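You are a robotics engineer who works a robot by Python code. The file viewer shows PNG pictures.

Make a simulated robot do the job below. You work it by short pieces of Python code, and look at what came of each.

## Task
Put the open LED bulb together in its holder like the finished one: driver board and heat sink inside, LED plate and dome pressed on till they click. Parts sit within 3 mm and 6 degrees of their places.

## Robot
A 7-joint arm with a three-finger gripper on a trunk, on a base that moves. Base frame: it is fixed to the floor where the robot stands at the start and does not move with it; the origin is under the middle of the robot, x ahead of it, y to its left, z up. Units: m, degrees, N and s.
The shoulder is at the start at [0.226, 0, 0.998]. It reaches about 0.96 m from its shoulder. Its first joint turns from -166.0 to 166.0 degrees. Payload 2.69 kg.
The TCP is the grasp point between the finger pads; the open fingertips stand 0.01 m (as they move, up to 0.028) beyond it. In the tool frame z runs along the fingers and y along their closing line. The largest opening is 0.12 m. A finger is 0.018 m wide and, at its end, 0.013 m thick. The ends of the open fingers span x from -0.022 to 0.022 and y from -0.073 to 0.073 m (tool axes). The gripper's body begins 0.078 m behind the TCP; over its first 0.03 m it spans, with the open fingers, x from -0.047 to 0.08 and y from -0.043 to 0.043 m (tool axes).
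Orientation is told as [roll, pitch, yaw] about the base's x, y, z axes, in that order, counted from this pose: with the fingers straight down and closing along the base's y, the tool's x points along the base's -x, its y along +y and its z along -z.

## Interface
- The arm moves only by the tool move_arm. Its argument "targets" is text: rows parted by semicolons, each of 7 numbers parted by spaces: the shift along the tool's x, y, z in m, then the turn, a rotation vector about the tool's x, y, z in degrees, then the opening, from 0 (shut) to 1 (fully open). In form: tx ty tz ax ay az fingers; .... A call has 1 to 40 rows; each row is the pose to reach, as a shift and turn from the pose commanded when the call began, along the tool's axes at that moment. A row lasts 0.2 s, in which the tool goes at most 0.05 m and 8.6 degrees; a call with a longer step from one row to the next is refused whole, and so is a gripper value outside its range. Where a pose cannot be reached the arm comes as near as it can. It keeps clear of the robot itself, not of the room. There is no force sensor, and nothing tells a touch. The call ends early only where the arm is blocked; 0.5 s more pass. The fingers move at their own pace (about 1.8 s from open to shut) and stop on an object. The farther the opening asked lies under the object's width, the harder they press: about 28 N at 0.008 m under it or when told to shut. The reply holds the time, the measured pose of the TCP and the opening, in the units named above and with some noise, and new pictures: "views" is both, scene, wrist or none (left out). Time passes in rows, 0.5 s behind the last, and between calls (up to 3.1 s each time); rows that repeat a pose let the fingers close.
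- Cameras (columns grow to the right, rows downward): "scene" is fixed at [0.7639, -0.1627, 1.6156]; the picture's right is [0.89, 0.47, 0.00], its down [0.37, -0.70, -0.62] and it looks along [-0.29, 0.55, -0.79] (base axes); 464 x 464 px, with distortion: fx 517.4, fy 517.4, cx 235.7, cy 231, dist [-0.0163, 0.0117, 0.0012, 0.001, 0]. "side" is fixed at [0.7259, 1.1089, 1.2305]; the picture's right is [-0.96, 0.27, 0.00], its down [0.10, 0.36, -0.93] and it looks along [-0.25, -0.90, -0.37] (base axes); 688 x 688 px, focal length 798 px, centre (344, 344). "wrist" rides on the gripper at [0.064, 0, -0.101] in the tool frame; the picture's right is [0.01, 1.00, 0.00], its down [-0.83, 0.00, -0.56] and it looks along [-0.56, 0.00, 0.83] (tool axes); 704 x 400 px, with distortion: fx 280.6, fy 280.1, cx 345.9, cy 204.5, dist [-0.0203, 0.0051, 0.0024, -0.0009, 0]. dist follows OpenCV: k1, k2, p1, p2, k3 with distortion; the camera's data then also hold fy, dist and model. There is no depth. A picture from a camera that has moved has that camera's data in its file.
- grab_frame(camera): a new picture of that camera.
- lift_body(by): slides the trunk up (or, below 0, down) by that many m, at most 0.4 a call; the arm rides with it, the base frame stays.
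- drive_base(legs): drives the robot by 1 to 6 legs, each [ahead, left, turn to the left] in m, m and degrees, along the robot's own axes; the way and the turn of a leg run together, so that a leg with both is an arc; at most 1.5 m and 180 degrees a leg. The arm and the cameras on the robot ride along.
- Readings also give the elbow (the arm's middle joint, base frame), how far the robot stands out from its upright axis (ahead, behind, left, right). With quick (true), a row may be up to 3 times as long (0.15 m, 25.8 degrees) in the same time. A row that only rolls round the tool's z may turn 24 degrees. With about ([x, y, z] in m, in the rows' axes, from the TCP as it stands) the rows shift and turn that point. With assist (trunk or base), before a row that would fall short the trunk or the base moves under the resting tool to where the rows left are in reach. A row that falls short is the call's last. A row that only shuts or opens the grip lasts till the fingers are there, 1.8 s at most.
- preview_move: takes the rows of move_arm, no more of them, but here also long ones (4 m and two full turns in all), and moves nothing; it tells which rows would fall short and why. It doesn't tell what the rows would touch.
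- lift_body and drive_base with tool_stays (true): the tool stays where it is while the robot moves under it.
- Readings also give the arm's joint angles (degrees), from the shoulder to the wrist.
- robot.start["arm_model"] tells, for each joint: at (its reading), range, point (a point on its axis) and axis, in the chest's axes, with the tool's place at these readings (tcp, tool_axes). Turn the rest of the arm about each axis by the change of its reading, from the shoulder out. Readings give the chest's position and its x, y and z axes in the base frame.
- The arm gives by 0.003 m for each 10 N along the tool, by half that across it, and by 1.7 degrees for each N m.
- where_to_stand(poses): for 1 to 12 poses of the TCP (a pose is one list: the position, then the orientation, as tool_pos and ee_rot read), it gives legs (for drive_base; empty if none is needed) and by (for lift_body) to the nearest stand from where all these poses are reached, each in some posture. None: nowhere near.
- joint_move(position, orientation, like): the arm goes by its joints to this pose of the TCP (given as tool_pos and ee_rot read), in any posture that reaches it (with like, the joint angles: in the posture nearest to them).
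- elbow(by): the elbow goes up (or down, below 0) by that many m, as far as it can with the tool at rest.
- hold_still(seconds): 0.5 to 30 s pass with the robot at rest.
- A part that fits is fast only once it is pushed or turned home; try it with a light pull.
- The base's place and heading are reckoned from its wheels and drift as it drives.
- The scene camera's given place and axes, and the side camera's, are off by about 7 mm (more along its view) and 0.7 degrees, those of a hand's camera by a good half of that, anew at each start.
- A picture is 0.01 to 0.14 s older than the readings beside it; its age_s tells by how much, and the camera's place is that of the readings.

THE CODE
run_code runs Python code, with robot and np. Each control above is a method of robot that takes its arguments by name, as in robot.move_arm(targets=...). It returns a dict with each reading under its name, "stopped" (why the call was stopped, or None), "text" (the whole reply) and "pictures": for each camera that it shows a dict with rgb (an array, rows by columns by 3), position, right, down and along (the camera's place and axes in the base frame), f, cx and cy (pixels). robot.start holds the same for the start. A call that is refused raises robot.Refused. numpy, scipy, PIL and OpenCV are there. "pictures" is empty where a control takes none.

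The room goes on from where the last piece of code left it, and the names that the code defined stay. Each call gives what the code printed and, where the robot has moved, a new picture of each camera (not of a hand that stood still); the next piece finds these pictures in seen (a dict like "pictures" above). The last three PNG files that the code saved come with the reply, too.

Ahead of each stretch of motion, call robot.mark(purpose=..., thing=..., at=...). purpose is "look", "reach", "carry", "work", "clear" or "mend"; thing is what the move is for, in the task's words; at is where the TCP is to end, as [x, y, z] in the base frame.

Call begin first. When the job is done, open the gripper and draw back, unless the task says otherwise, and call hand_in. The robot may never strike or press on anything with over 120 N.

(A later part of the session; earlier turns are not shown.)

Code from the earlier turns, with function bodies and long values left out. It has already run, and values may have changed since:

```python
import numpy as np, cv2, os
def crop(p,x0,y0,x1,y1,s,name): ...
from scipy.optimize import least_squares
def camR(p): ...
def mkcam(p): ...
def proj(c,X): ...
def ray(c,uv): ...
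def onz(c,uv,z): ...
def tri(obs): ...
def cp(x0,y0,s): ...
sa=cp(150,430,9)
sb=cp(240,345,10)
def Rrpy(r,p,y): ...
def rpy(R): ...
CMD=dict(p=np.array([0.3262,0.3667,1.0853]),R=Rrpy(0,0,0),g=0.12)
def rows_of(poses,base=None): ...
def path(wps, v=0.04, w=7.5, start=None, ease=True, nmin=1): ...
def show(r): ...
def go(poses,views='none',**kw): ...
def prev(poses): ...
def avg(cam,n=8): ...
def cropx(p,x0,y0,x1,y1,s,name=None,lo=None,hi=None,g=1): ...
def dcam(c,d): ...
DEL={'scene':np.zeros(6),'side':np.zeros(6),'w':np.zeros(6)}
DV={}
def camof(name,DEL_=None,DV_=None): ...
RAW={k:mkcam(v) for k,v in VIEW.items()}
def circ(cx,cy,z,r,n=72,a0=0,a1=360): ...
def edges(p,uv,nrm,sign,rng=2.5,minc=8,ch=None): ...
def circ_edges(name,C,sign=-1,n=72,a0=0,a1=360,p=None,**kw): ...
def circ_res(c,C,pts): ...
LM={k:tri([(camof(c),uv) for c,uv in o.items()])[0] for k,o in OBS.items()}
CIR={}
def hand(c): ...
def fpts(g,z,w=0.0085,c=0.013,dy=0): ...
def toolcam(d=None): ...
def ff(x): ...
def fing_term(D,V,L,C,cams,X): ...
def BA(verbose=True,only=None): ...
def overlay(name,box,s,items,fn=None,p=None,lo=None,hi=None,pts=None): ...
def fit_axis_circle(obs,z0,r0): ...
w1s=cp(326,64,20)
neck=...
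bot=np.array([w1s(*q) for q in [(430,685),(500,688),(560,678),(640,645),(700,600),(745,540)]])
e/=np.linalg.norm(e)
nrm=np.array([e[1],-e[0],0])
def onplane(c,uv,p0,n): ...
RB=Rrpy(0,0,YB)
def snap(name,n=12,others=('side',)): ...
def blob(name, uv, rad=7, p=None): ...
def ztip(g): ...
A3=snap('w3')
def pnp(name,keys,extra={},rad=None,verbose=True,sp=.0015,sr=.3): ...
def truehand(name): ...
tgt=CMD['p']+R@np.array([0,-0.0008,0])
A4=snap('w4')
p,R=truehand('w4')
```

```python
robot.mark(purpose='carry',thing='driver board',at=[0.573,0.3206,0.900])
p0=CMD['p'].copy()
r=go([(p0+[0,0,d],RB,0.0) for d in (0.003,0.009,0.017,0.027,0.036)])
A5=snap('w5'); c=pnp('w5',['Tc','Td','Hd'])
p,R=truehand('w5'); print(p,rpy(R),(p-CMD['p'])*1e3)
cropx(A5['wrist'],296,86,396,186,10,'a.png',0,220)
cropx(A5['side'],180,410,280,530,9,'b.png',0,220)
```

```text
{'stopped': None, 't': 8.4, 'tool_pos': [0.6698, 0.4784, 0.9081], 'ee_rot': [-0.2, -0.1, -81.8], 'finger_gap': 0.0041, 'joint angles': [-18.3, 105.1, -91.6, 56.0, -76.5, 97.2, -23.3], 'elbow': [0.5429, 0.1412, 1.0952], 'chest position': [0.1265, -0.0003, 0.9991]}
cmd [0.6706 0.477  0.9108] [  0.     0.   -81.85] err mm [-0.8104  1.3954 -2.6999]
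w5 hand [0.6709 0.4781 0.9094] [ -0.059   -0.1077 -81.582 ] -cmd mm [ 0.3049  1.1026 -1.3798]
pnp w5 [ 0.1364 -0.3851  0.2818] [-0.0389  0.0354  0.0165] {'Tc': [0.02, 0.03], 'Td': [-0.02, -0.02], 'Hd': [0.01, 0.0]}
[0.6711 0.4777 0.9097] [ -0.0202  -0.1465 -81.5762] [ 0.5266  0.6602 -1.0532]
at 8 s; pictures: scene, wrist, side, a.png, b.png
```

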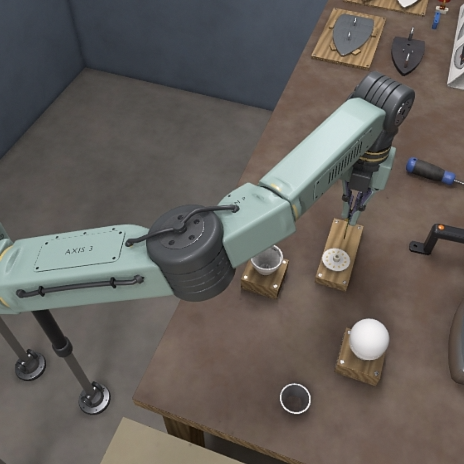

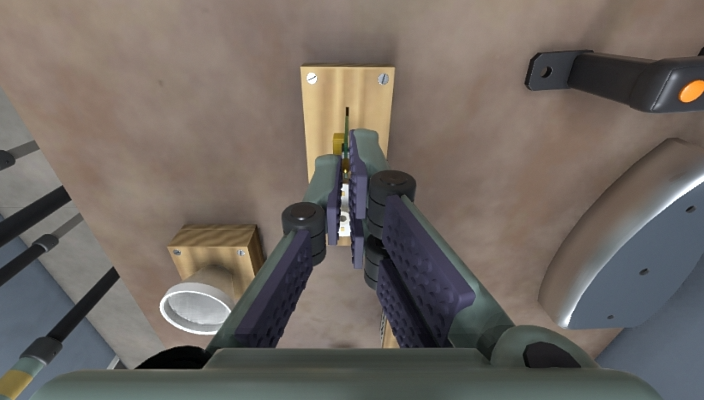

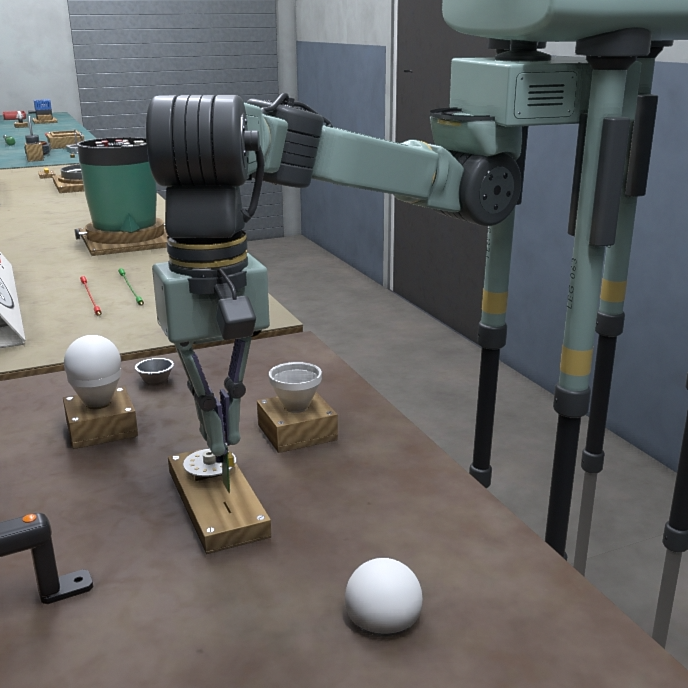

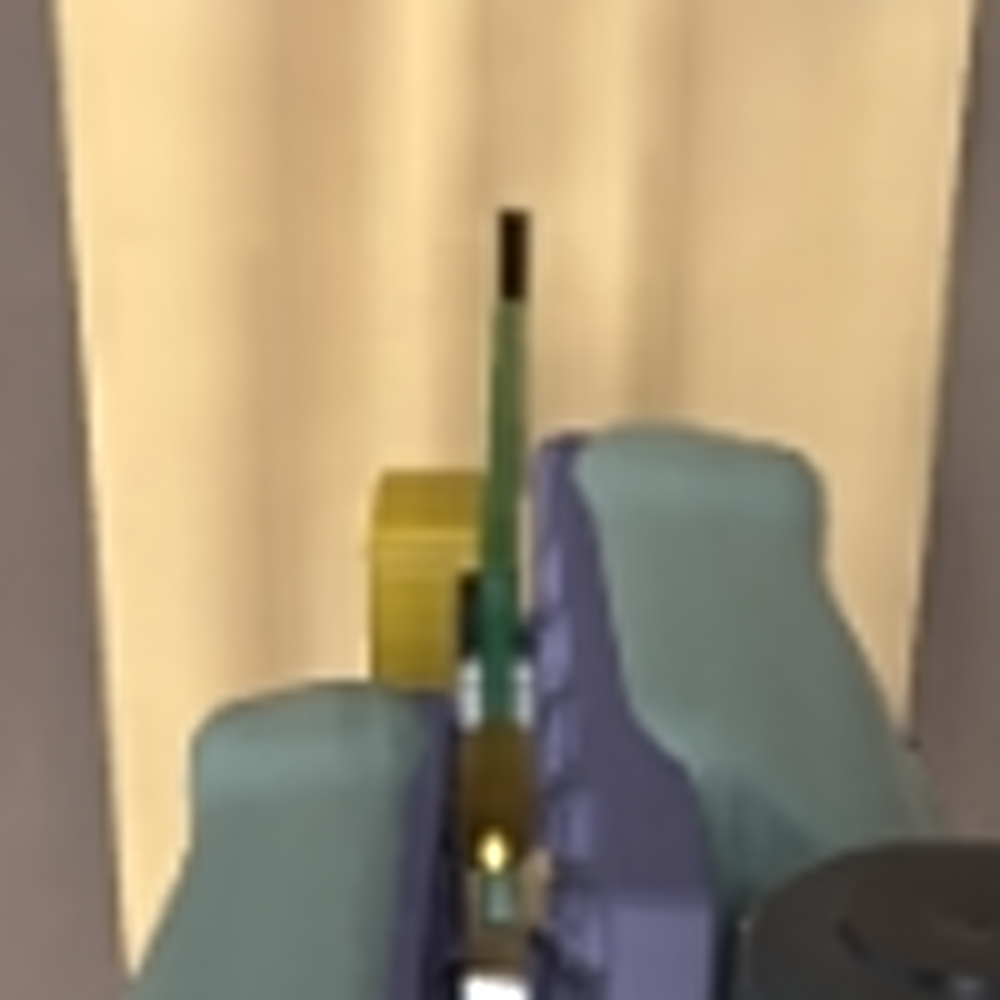

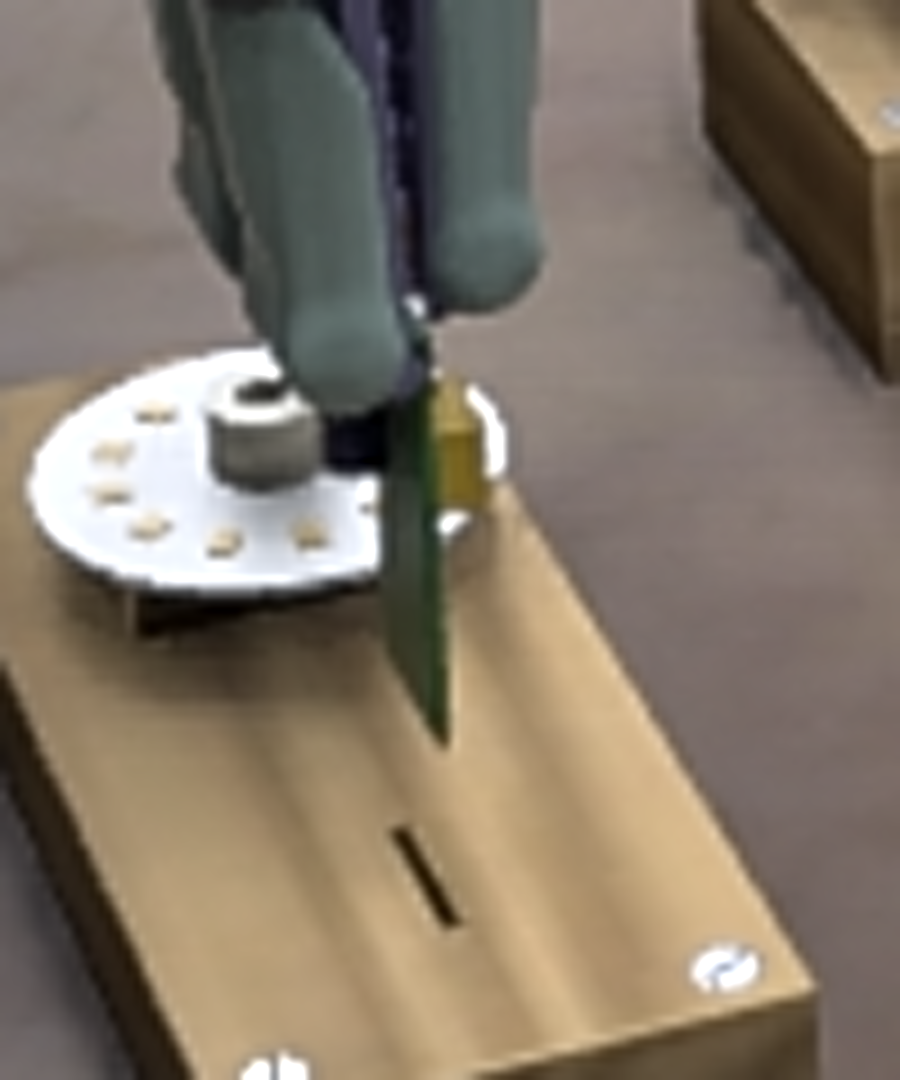

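```python
w5=cp(296,86,10); s5=cp(180,410,9)
X,res=tri([(camof('w5'),w5(509,299)),(camof('side'),s5(444,747))]); print(X,res,(X-p)@R*1e3)
tcam=toolcam()
for nm,q,z in [('bot',(509,299),0.072),('top+',(501,572),0.0255),('top-',(498,922),0.0253),('pin',(493,852),0.0148)]:
    print(nm,onz(tcam,w5(*q),z)[0]*1e3)
hx,hy,hz,_=CIR['rim']
print('neck',fit_axis_circle([('w1',neck)],0.832,0.0105))
print([ (r_,least_squares(lambda x:circ_res(camof('w1'),[hx,hy,x[0],r_],bot),[0.81],x_scale=1e-3).x) for r_ in (0.010,0.0105,0.011)])
for z in (0.831,0.834):
    Q=onz(camof('w1'),np.array([w1s(*q) for q in[(262,607),(348,722),(750,412),(665,300)]]),z)[:,:2]-[hx,hy]
    print(z,np.round(Q@e[:2]*1e3,1),np.round(Q@nrm[:2]*1e3,1))
```

```text
[0.6693 0.4932 0.839 ] [array([0., 0.]), array([0., 0.])] [15.8424  0.5036 70.6664]
bot [15.4617  0.5129 72.    ]
top+ [15.706  -0.1531 25.5   ]
top- [-3.1647 -0.2285 25.3   ]
pin [ 6.1508 -0.5235 14.8   ]
neck (array([0.8345, 0.0105]), np.float64(0.255458018919957))
[(0.01, array([0.8161])), (0.0105, array([0.8136])), (0.011, array([0.8112]))]
0.831 [-8.9 -8.8  8.1  7.8] [-1.7  3.1  2.9 -1.7]
0.834 [-8.5 -8.4  8.3  8. ] [-2.1  2.6  2.4 -2.1]
at 8 s; pictures: none, as the robot has not moved
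```

```python
hp=np.array([0.5720,0.3210])
P=path([([0.655,0.452,0.943],RB,0),([0.605,0.372,0.962],RB,0),([hp[0]+0.003,hp[1]+0.005,0.955],RB,0),([*hp,0.937],RB,0)],v=0.032)
P+=[(np.r_[hp,z],RB,0) for z in (0.924,0.916,0.913)]
print(np.array([q[0] for q in P]))
r=go(P)
A6=snap('w6'); 
cropx(A6['wrist'],266,56,426,216,7,'a.png',0,255)
cropx(A6['side'],245,300,345,450,7,'b.png',0,255)
```

```text
[[0.6651 0.4682 0.9259]
 [0.6534 0.4495 0.9443]
 [0.6387 0.4258 0.9533]
 [0.6221 0.3991 0.9596]
 [0.6054 0.3726 0.962 ]
 [0.5865 0.3437 0.96  ]
 [0.5739 0.3242 0.9522]
 [0.572  0.321  0.937 ]
 [0.572  0.321  0.924 ]
 [0.572  0.321  0.916 ]
 [0.572  0.321  0.913 ]]
{'stopped': None, 't': 10.9, 'tool_pos': [0.5721, 0.3203, 0.9113], 'ee_rot': [-0.1, -0.1, -81.8], 'finger_gap': 0.0041, 'joint angles': [12.6, 108.5, -81.9, 105.0, -70.0, 92.8, -4.1], 'elbow': [0.5666, -0.0413, 1.1184], 'chest position': [0.1266, -0.0003, 0.9991]}
cmd [0.572 0.321 0.913] [  0.     0.   -81.85] err mm [ 0.1 -0.7 -1.7]
w6 hand [0.5721 0.3201 0.9111] [ -0.0658  -0.0441 -81.6724] -cmd mm [ 0.087  -0.9003 -1.8514]
at 11 s; pictures: scene, wrist, side, a.png, b.png
```

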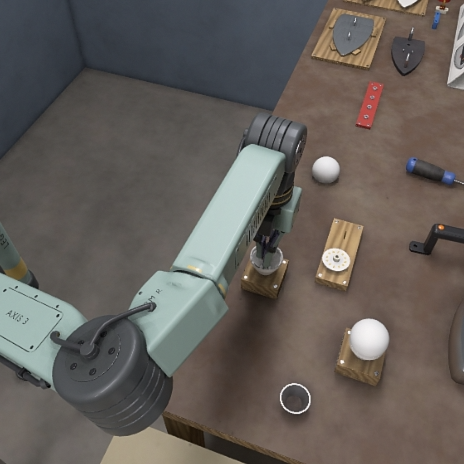

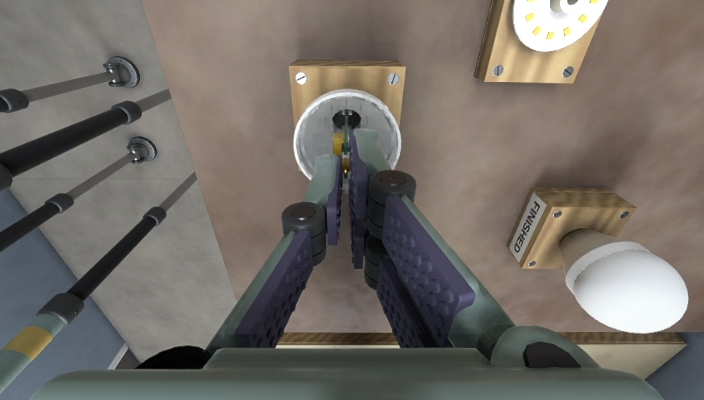

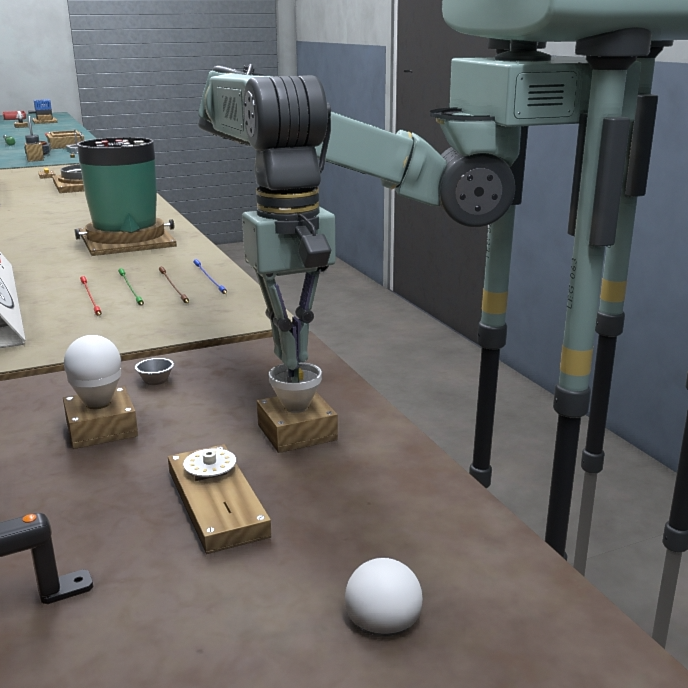

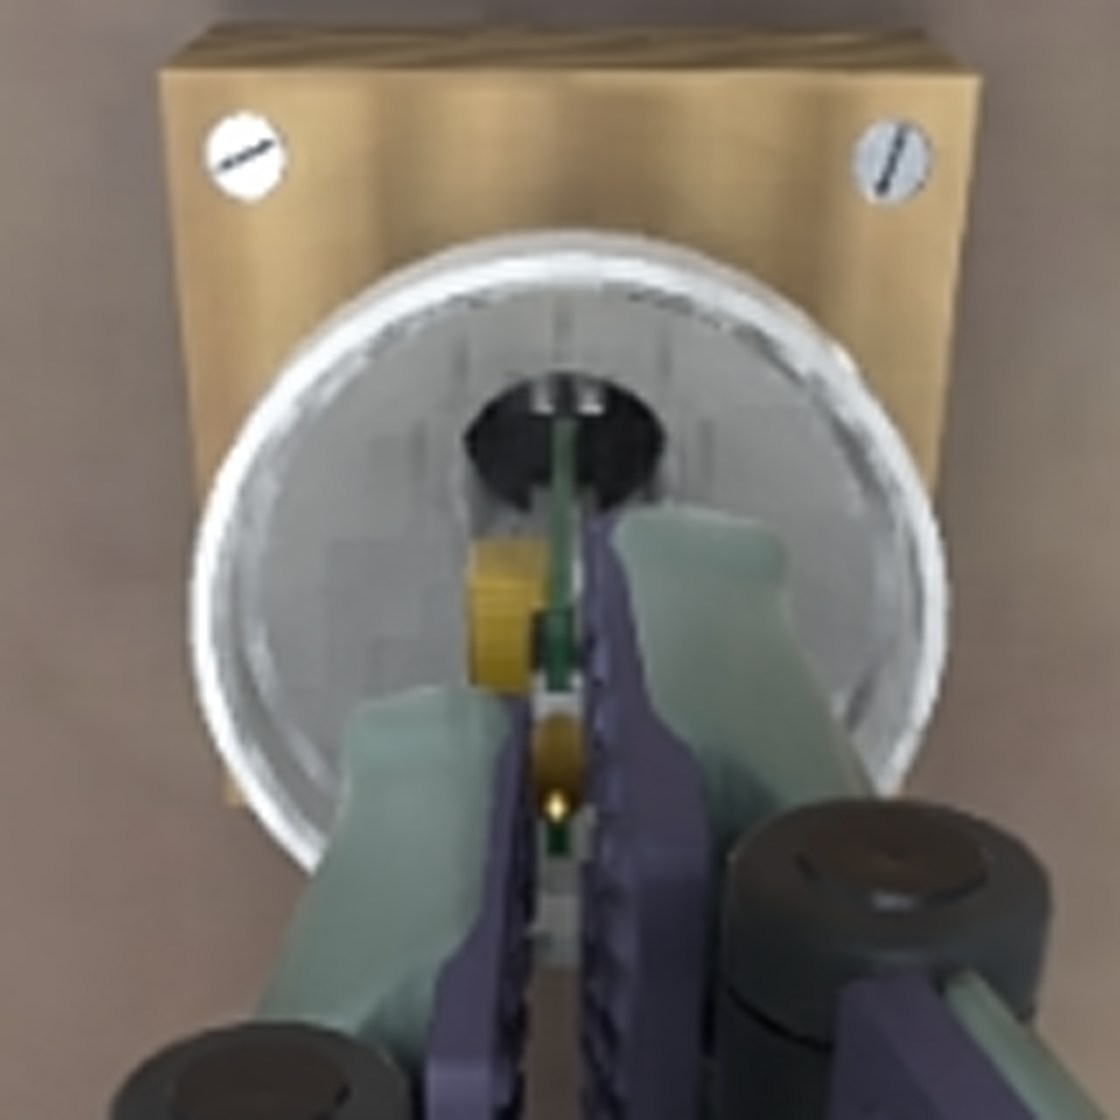

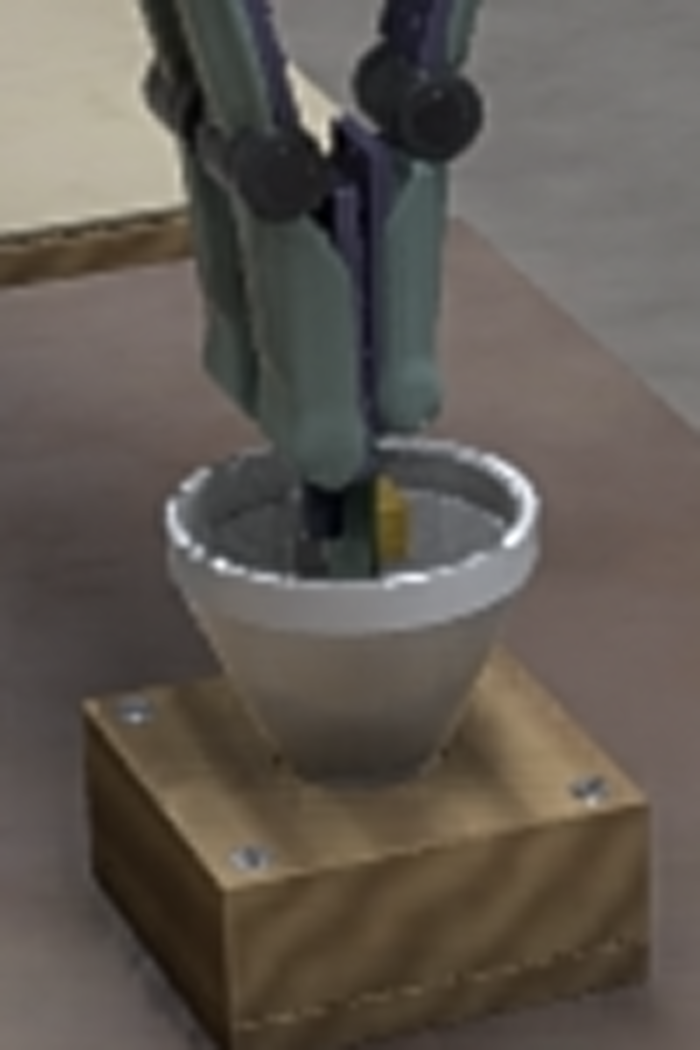

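```python
c=pnp('w6',['Hc','Hd','Ta','Tb','Fd','Fc','Fa'])
p,R=truehand('w6'); print(p,rpy(R),(p-CMD['p'])*1e3)
print('axis at rib height in hand',(np.array([hx,hy,0.834])-p)@R*1e3)
w6=cp(266,56,7)
for q1,q6 in [((665,300),(545,400)),((750,412),(591,400))]:
    X,res=tri([(camof('w1'),w1s(*q1)),(camof('w6'),w6(*q6))]); print(X,res,(X-p)@R*1e3,(X-[hx,hy,0])@e*1e3,(X-[hx,hy,0])@nrm*1e3)
overlay('w6',(316,96,376,156),16,[circ(hx,hy,0.8345,0.0105,36),circ(hx,hy,0.8136,0.0105,36)],'a.png',lo=20,hi=200)
```

```text
pnp w6 [ 0.4013 -0.7659  0.6315] [0.0446 0.1107 0.0057] {'Hc': [0.07, 0.07], 'Hd': [-0.08, -0.23], 'Ta': [-0.15, 0.56], 'Tb': [0.09, -0.03], 'Fd': [0.05, 0.02], 'Fc': [0.09, -0.16], 'Fa': [-0.07, -0.06]}
[0.5727 0.3194 0.9117] [  0.0292   0.0007 -81.6156] [ 0.7088 -1.552  -1.2697]
axis at rib height in hand [ 7.5017  0.5414 77.7307]
[0.5691 0.3345 0.8334] [array([-0. ,  0.1]), array([-0.1, -0. ])] [15.4192 -1.4255 78.371 ] 7.909389533448101 -1.9993524531162725
[0.5732 0.3355 0.8349] [array([ 0., -0.]), array([0., 0.])] [15.8299  2.7727 76.8322] 8.337395888003396 2.1964192632272304
at 11 s; pictures: a.png
```

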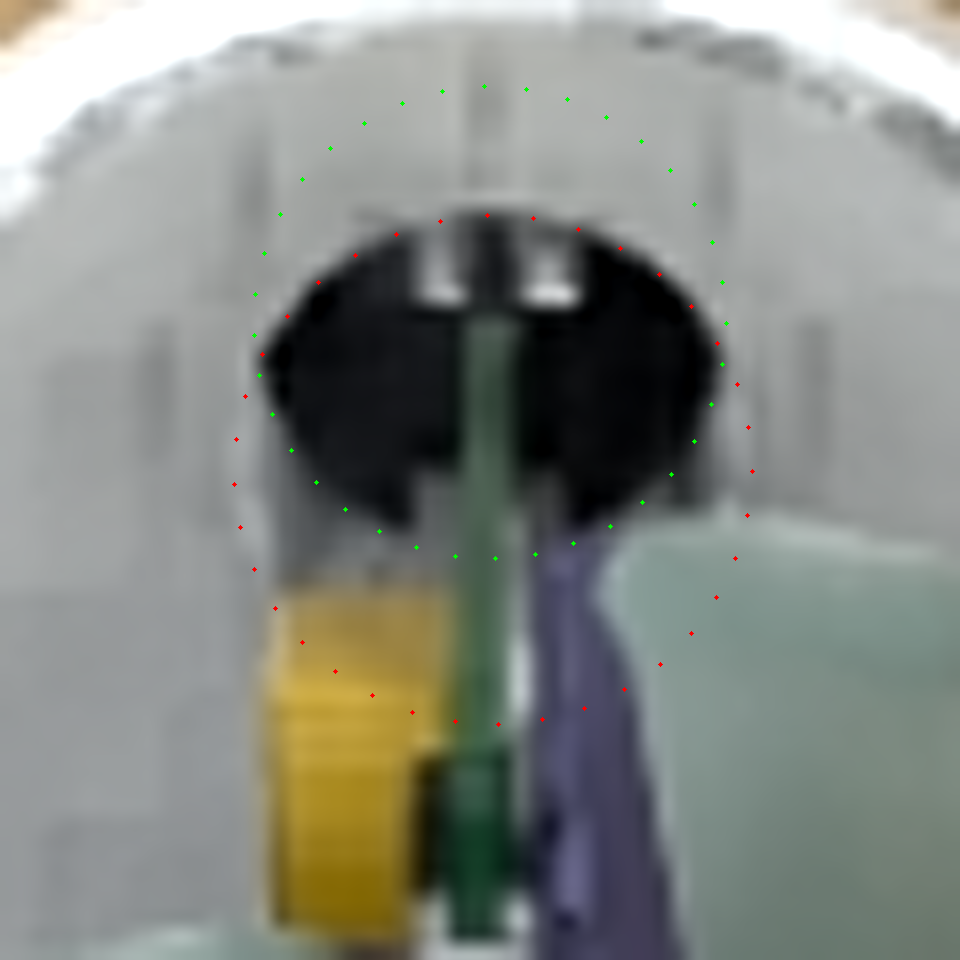

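```python
hp=CMD['p'][:2]+0.0014*e[:2]
r=go([(np.r_[hp,z],RB,0) for z in (0.9105,0.9075,0.9045,0.9020,0.9008)])
A7=snap('w7'); c=pnp('w7',['Hc','Hd','Tb','Fd','Fc','Fa'])
p,R=truehand('w7'); print(p,rpy(R),(p-CMD['p'])*1e3)
print('axis at rib height in hand',(np.array([hx,hy,0.834])-p)@R*1e3)
overlay('w7',(306,96,386,186),11,[circ(hx,hy,0.8345,0.0105,36)],'a.png',lo=0,hi=200)
cropx(A7['side'],255,320,335,420,10,'b.png',0,255)
```

```text
{'stopped': None, 't': 12.2, 'tool_pos': [0.5723, 0.3234, 0.9008], 'ee_rot': [-0.1, -0.1, -81.8], 'finger_gap': 0.0041, 'joint angles': [12.2, 107.8, -83.0, 105.4, -70.9, 91.8, -3.7], 'elbow': [0.5694, -0.0385, 1.1159], 'chest position': [0.1265, -0.0003, 0.9992]}
cmd [0.5718 0.3224 0.9008] [  0.     0.   -81.85] err mm [0.4984 1.0141 0.    ]
w7 hand [0.5716 0.3224 0.9005] [ -0.0554  -0.1119 -81.6798] -cmd mm [-0.1875 -0.0021 -0.2752]
pnp w7 [ 0.4719 -0.7506  0.6373] [ 0.1475  0.0785 -0.0364] {'Hc': [0.08, 0.16], 'Hd': [-0.06, -0.09], 'Tb': [-0.01, -0.02], 'Fd': [-0.07, 0.0], 'Fc': [0.1, -0.02], 'Fa': [-0.05, -0.04]}
[0.5722 0.3219 0.901 ] [ -0.011    0.0356 -81.6054] [ 0.4083 -0.4672  0.1944]
axis at rib height in hand [ 4.9439  0.728  66.9974]
at 12 s; pictures: scene, wrist, side, a.png, b.png
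```

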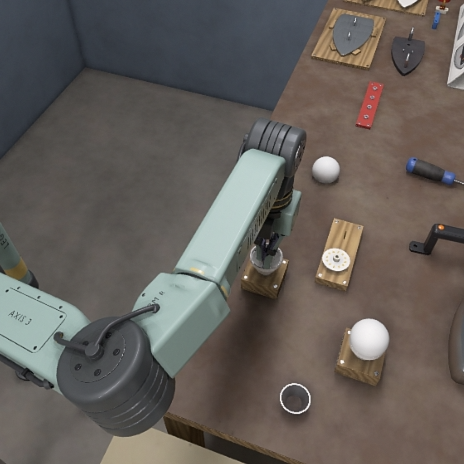

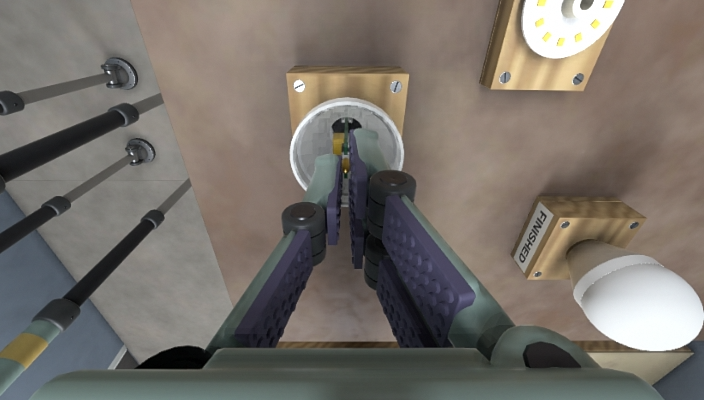

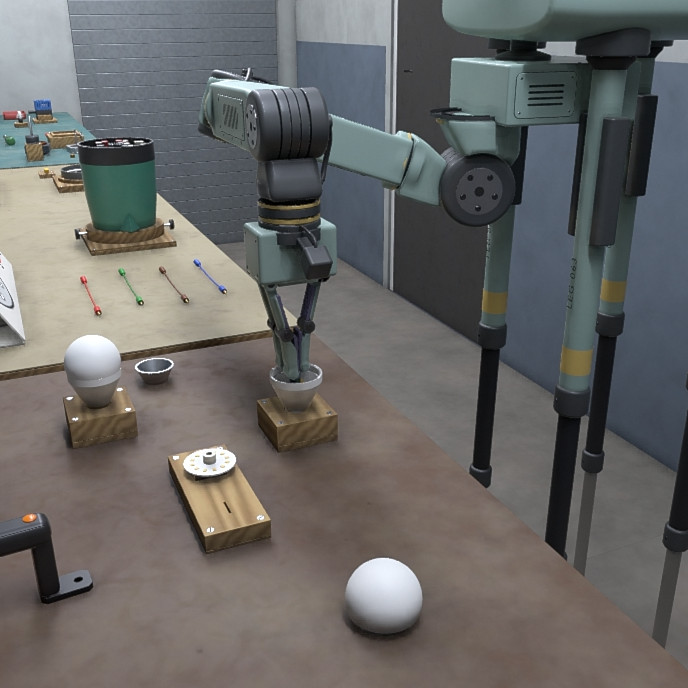

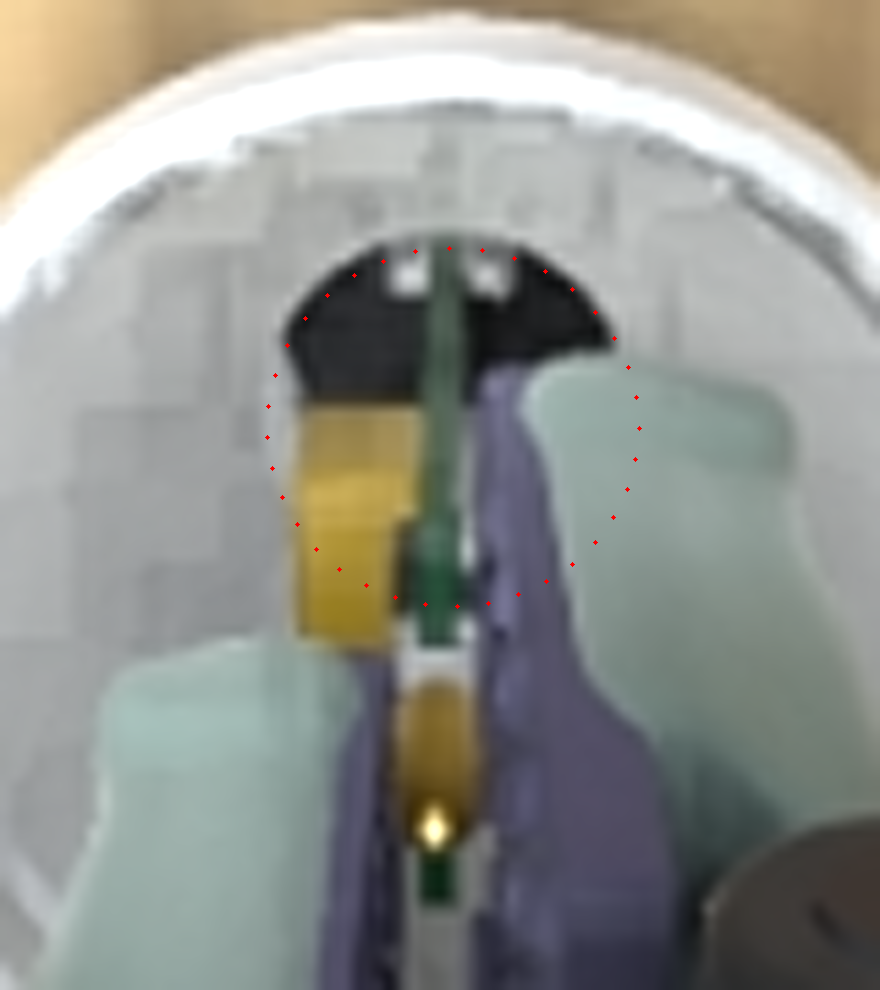

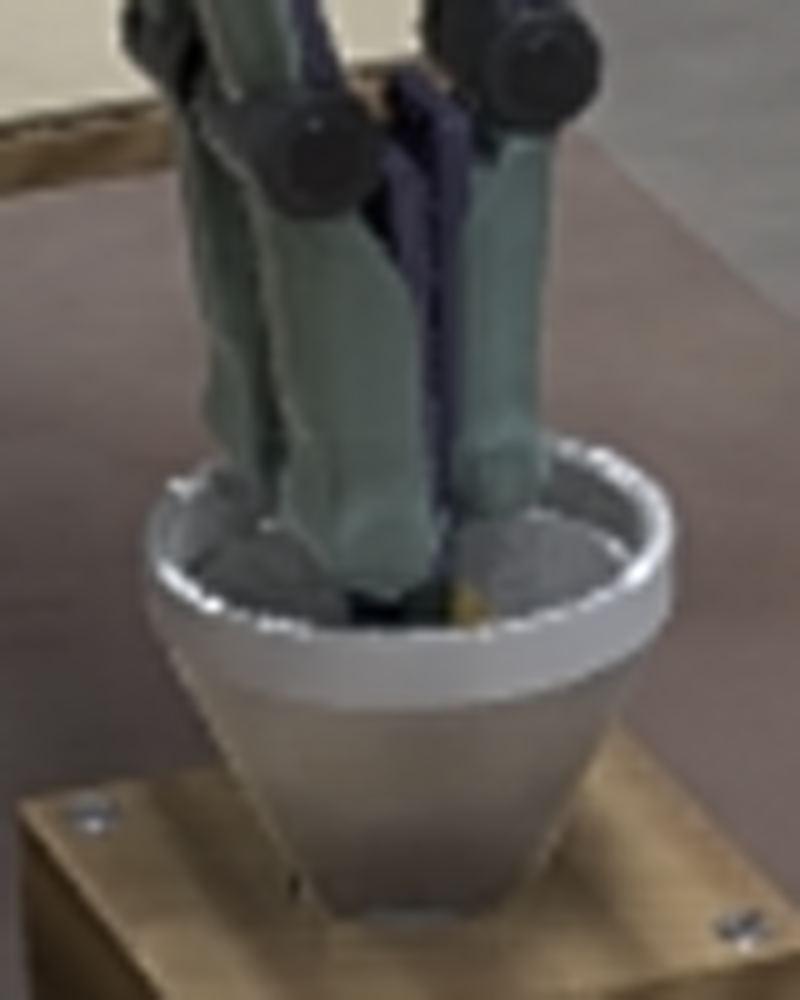

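```python
hp=CMD['p'][:2]-0.0007*e[:2]
r=go([(np.r_[hp,0.8996],RB,0),(np.r_[hp,0.8995],RB,0.0),(np.r_[hp,0.8995],RB,0.011)])
A8=snap('w8'); c=pnp('w8',['Hc','Hd','Tb','Fd','Fc','Fa'])
p,R=truehand('w8'); print(p,rpy(R),(p-CMD['p'])*1e3)
overlay('w8',(306,96,386,186),11,[circ(hx,hy,0.8345,0.0105,36),np.array([[hx,hy,z] for z in(0.8695,0.875,0.88,0.885)])],'a.png',lo=0,hi=200)
cropx(A8['side'],255,320,335,420,10,'b.png',0,255)
```

```text
{'stopped': None, 't': 13.1, 'tool_pos': [0.5715, 0.321, 0.9004], 'ee_rot': [0.0, -0.3, -81.8], 'finger_gap': 0.0109, 'joint angles': [12.3, 107.9, -83.1, 105.5, -71.0, 91.9, -3.7], 'elbow': [0.5666, -0.0398, 1.1151], 'chest position': [0.1264, -0.0004, 0.9992]}
cmd [0.5719 0.3217 0.8995] [  0.     0.   -81.85] err mm [-0.4008 -0.6929  0.9   ]
w8 hand [0.5728 0.3205 0.8994] [  0.0832  -0.2201 -81.6104] -cmd mm [ 0.8578 -1.1487 -0.0514]
pnp w8 [-0.2043 -0.3655  1.0546] [0.0595 0.0069 0.0127] {'Hc': [0.07, 0.12], 'Hd': [-0.07, -0.13], 'Tb': [-0.05, 0.03], 'Fd': [0.0, 0.24], 'Fc': [0.08, -0.09], 'Fa': [-0.02, -0.17]}
[0.5726 0.3203 0.9004] [  0.0957  -0.1605 -81.6168] [ 0.6528 -1.407   0.9352]
at 13 s; pictures: scene, wrist, side, a.png, b.png
```

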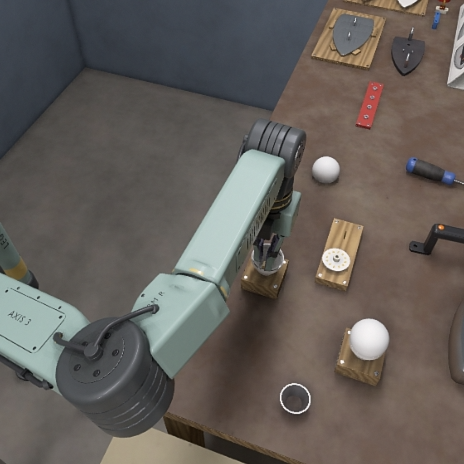

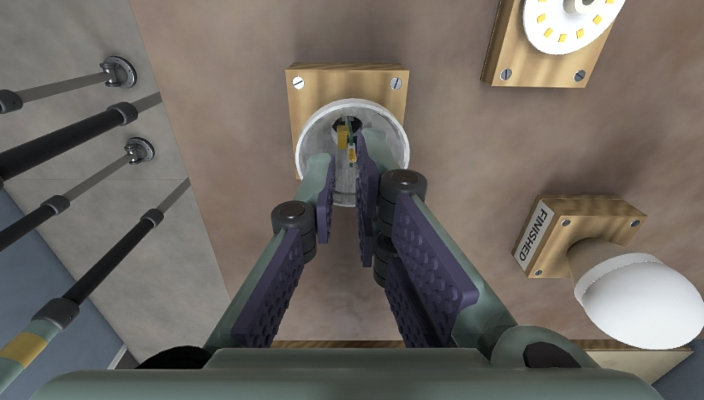

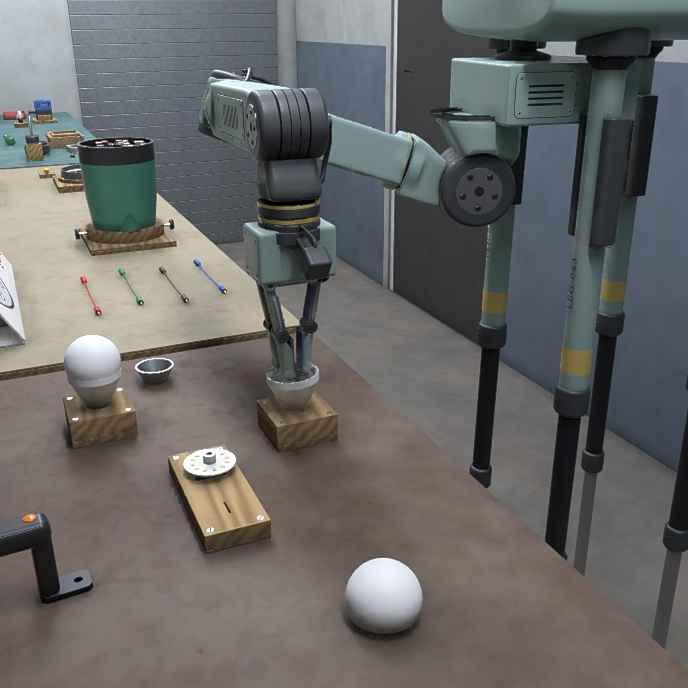

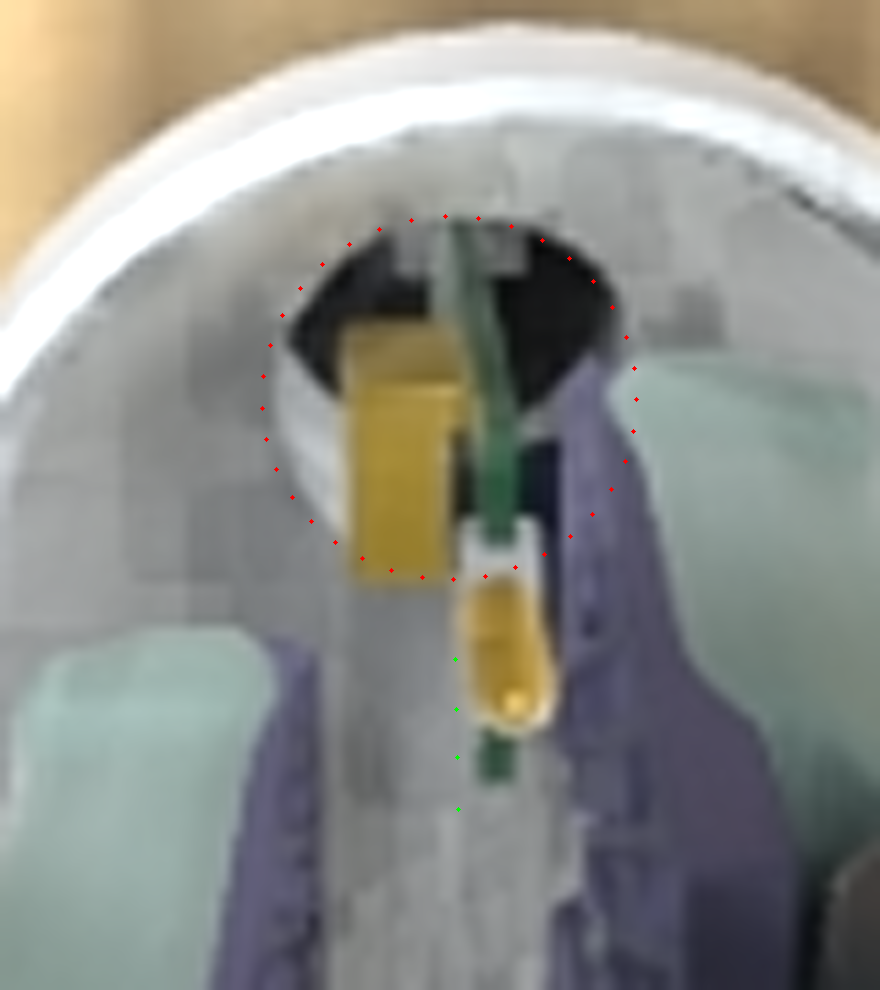

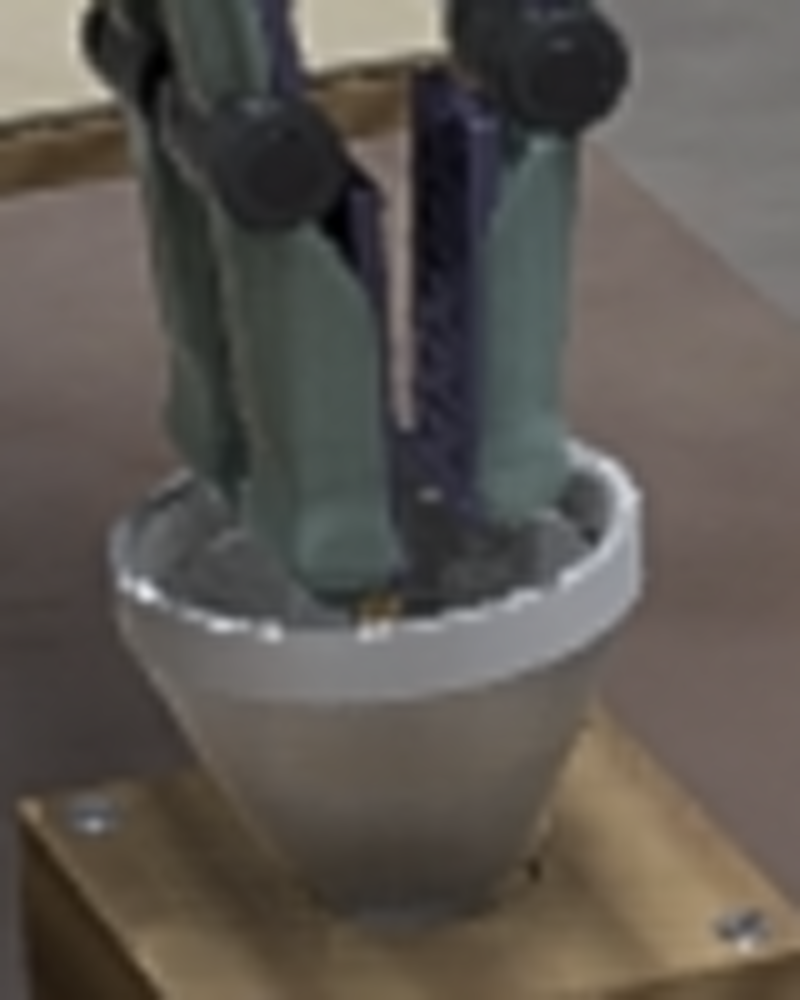

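```python
robot.mark(purpose='clear',thing='driver board',at=[0.572,0.322,0.925])
r=go([(np.r_[hp,0.903],RB,0.011),(np.r_[hp,0.911],RB,0.016),(np.r_[hp,0.920],RB,0.028),(np.r_[hp,0.925],RB,0.040)])
A9=snap('w9'); c=pnp('w9',['Hc','Hd','Tb','Fd','Fc','Fa'])
p,R=truehand('w9'); print(p,rpy(R),(p-CMD['p'])*1e3)
overlay('w9',(286,66,406,196),8,[circ(hx,hy,0.8345,0.0105,36),circ(*CIR['rim']),np.array([[hx,hy,z] for z in(0.8695,0.875,0.88,0.885)])],'a.png',lo=0,hi=255)
overlay('side',(255,340,335,420),12,[circ(*CIR['rim']),np.array([[hx,hy,z] for z in(0.8695,0.875,0.88,0.885)])],'b.png',p=A9['side'])
```

```text
{'stopped': None, 't': 14.4, 'tool_pos': [0.5719, 0.3221, 0.9248], 'ee_rot': [0.0, 0.0, -81.7], 'finger_gap': 0.0401, 'joint angles': [12.2, 109.4, -81.0, 103.8, -68.9, 93.7, -4.5], 'elbow': [0.5622, -0.0388, 1.123], 'chest position': [0.1265, -0.0002, 0.9992]}
cmd [0.5719 0.3217 0.925 ] [  0.     0.   -81.85] err mm [-0.0008  0.4071 -0.2   ]
w9 hand [0.5736 0.3215 0.9247] [ -0.0208  -0.0025 -81.5882] -cmd mm [ 1.7469 -0.195  -0.2974]
pnp w9 [-0.4442 -0.0751  0.0079] [ 0.0819 -0.0002  0.0276] {'Hc': [0.07, 0.14], 'Hd': [-0.02, -0.1], 'Tb': [-0.06, -0.05], 'Fd': [-0.01, 0.12], 'Fc': [0.13, -0.06], 'Fa': [-0.12, -0.06]}
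[0.5732 0.3216 0.9246] [ -0.0061   0.0795 -81.611 ] [ 1.2815 -0.1252 -0.3828]
at 14 s; pictures: scene, wrist, side, a.png, b.png
```

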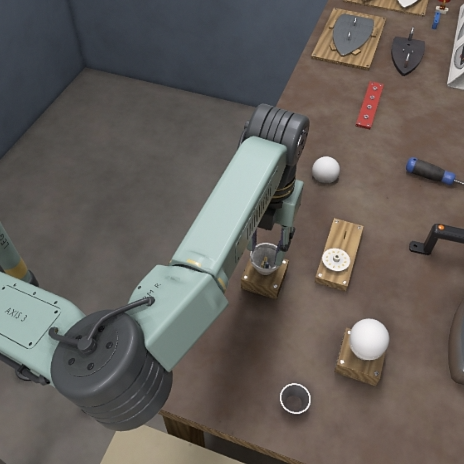

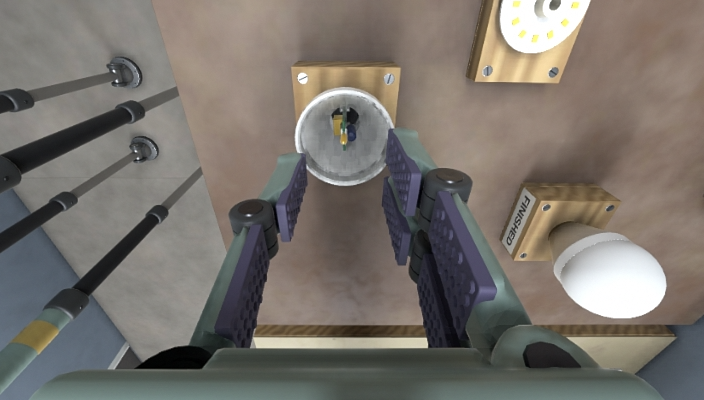

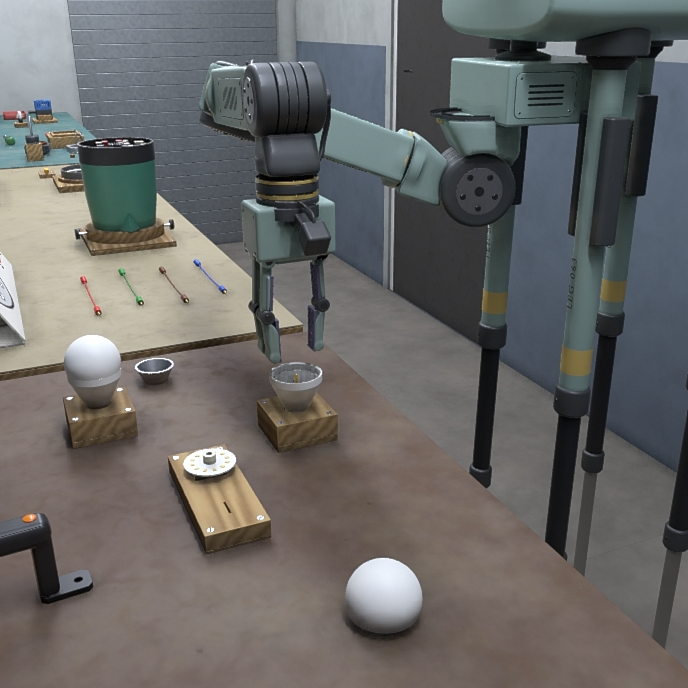

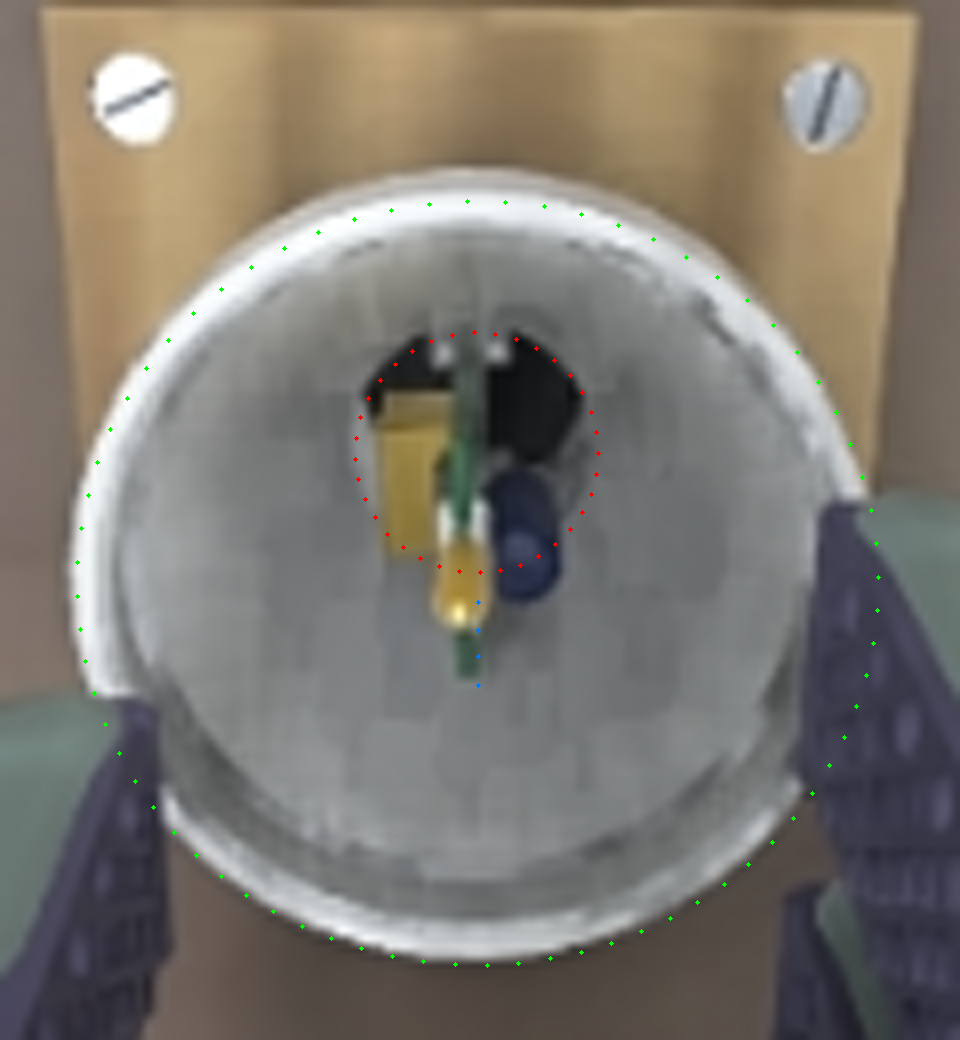

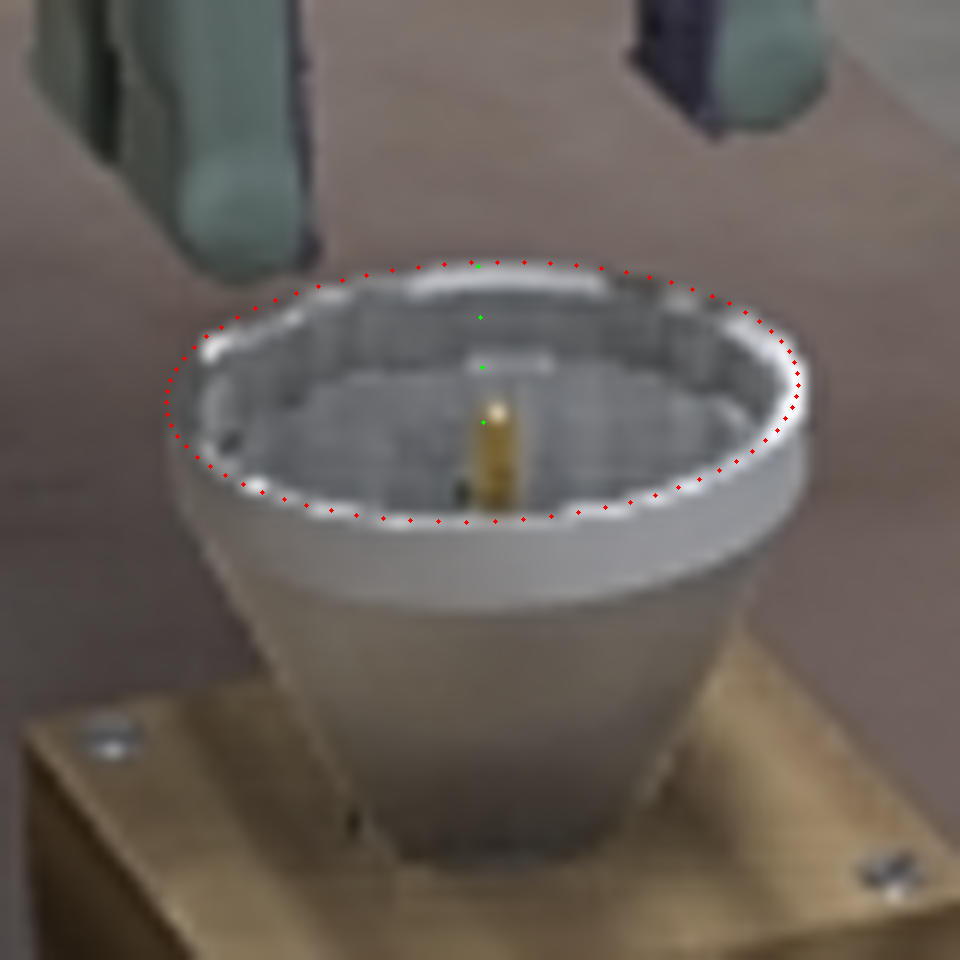

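```python
w9=cp(286,66,8); s9=cp(255,340,12); w6z=cp(316,96,16)
X,res=tri([(camof('w9'),w9(458,612)),(camof('side'),s9(498,410))]); print('pin',X,res)
bot6=np.array([w6z(*q) for q in [(275,400),(300,455),(345,495),(400,528),(580,528),(630,495),(680,450),(705,400)]])
CIR0=dict(CIR)
print('floor',fit_axis_circle([('w1',bot),('w6',bot6)],0.813,0.0105))
neck6=np.array([w6z(*q) for q in [(265,350),(320,285),(400,232),(490,212),(580,235),(660,280),(715,345)]])
print('neck',fit_axis_circle([('w1',neck),('w6',neck6)],0.834,0.0105))
print('board length to pin tip',70.7-14.8)
# table height from block bottoms
for nm,uv,k in [('HC',sb(388,1082),'HC'),('HD',sb(978,950),'HD'),('TC',sa(508,1113),'TC'),('TD',sa(1087,965),'TD')]:
    s=least_squares(lambda z:proj(camof('side'),np.r_[LM[k][:2],z[0]])[0]-uv,[0.8],x_scale=1e-3); print(nm,s.x,s.fun)
# heat sink profile
print(CIR['hs'])
cx_,cy_,cz_,cr_=CIR['hs']
overlay('side',(125,345,185,395),16,[circ(*CIR['hs']),circ(cx_,cy_,0.7975,0.0145),circ(cx_,cy_,cz_-0.002,0.0245)],'a.png',hi=220)
overlay('w1',(232,255,292,310),16,[circ(*CIR['hs']),circ(cx_,cy_,0.7975,0.0145),circ(cx_,cy_,0.7975,0.0125)],'b.png',hi=220)
```

```text
pin [0.5708 0.3263 0.8703] [array([-0.1, -0. ]), array([-0., -0.])]
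floor (array([0.8094, 0.0112]), np.float64(0.27042045953663807))
neck (array([0.8345, 0.0105]), np.float64(0.22510485794627488))
board length to pin tip 55.900000000000006
HC [0.7985] [-0.7504  0.0339]
HD [0.7986] [ 0.1036 -0.0013]
TC [0.7998] [ 0.1078 -0.0096]
TD [0.7991] [ 0.836  -0.0426]
[0.7182 0.1375 0.8193 0.0245]
at 14 s; pictures: a.png, b.png
```

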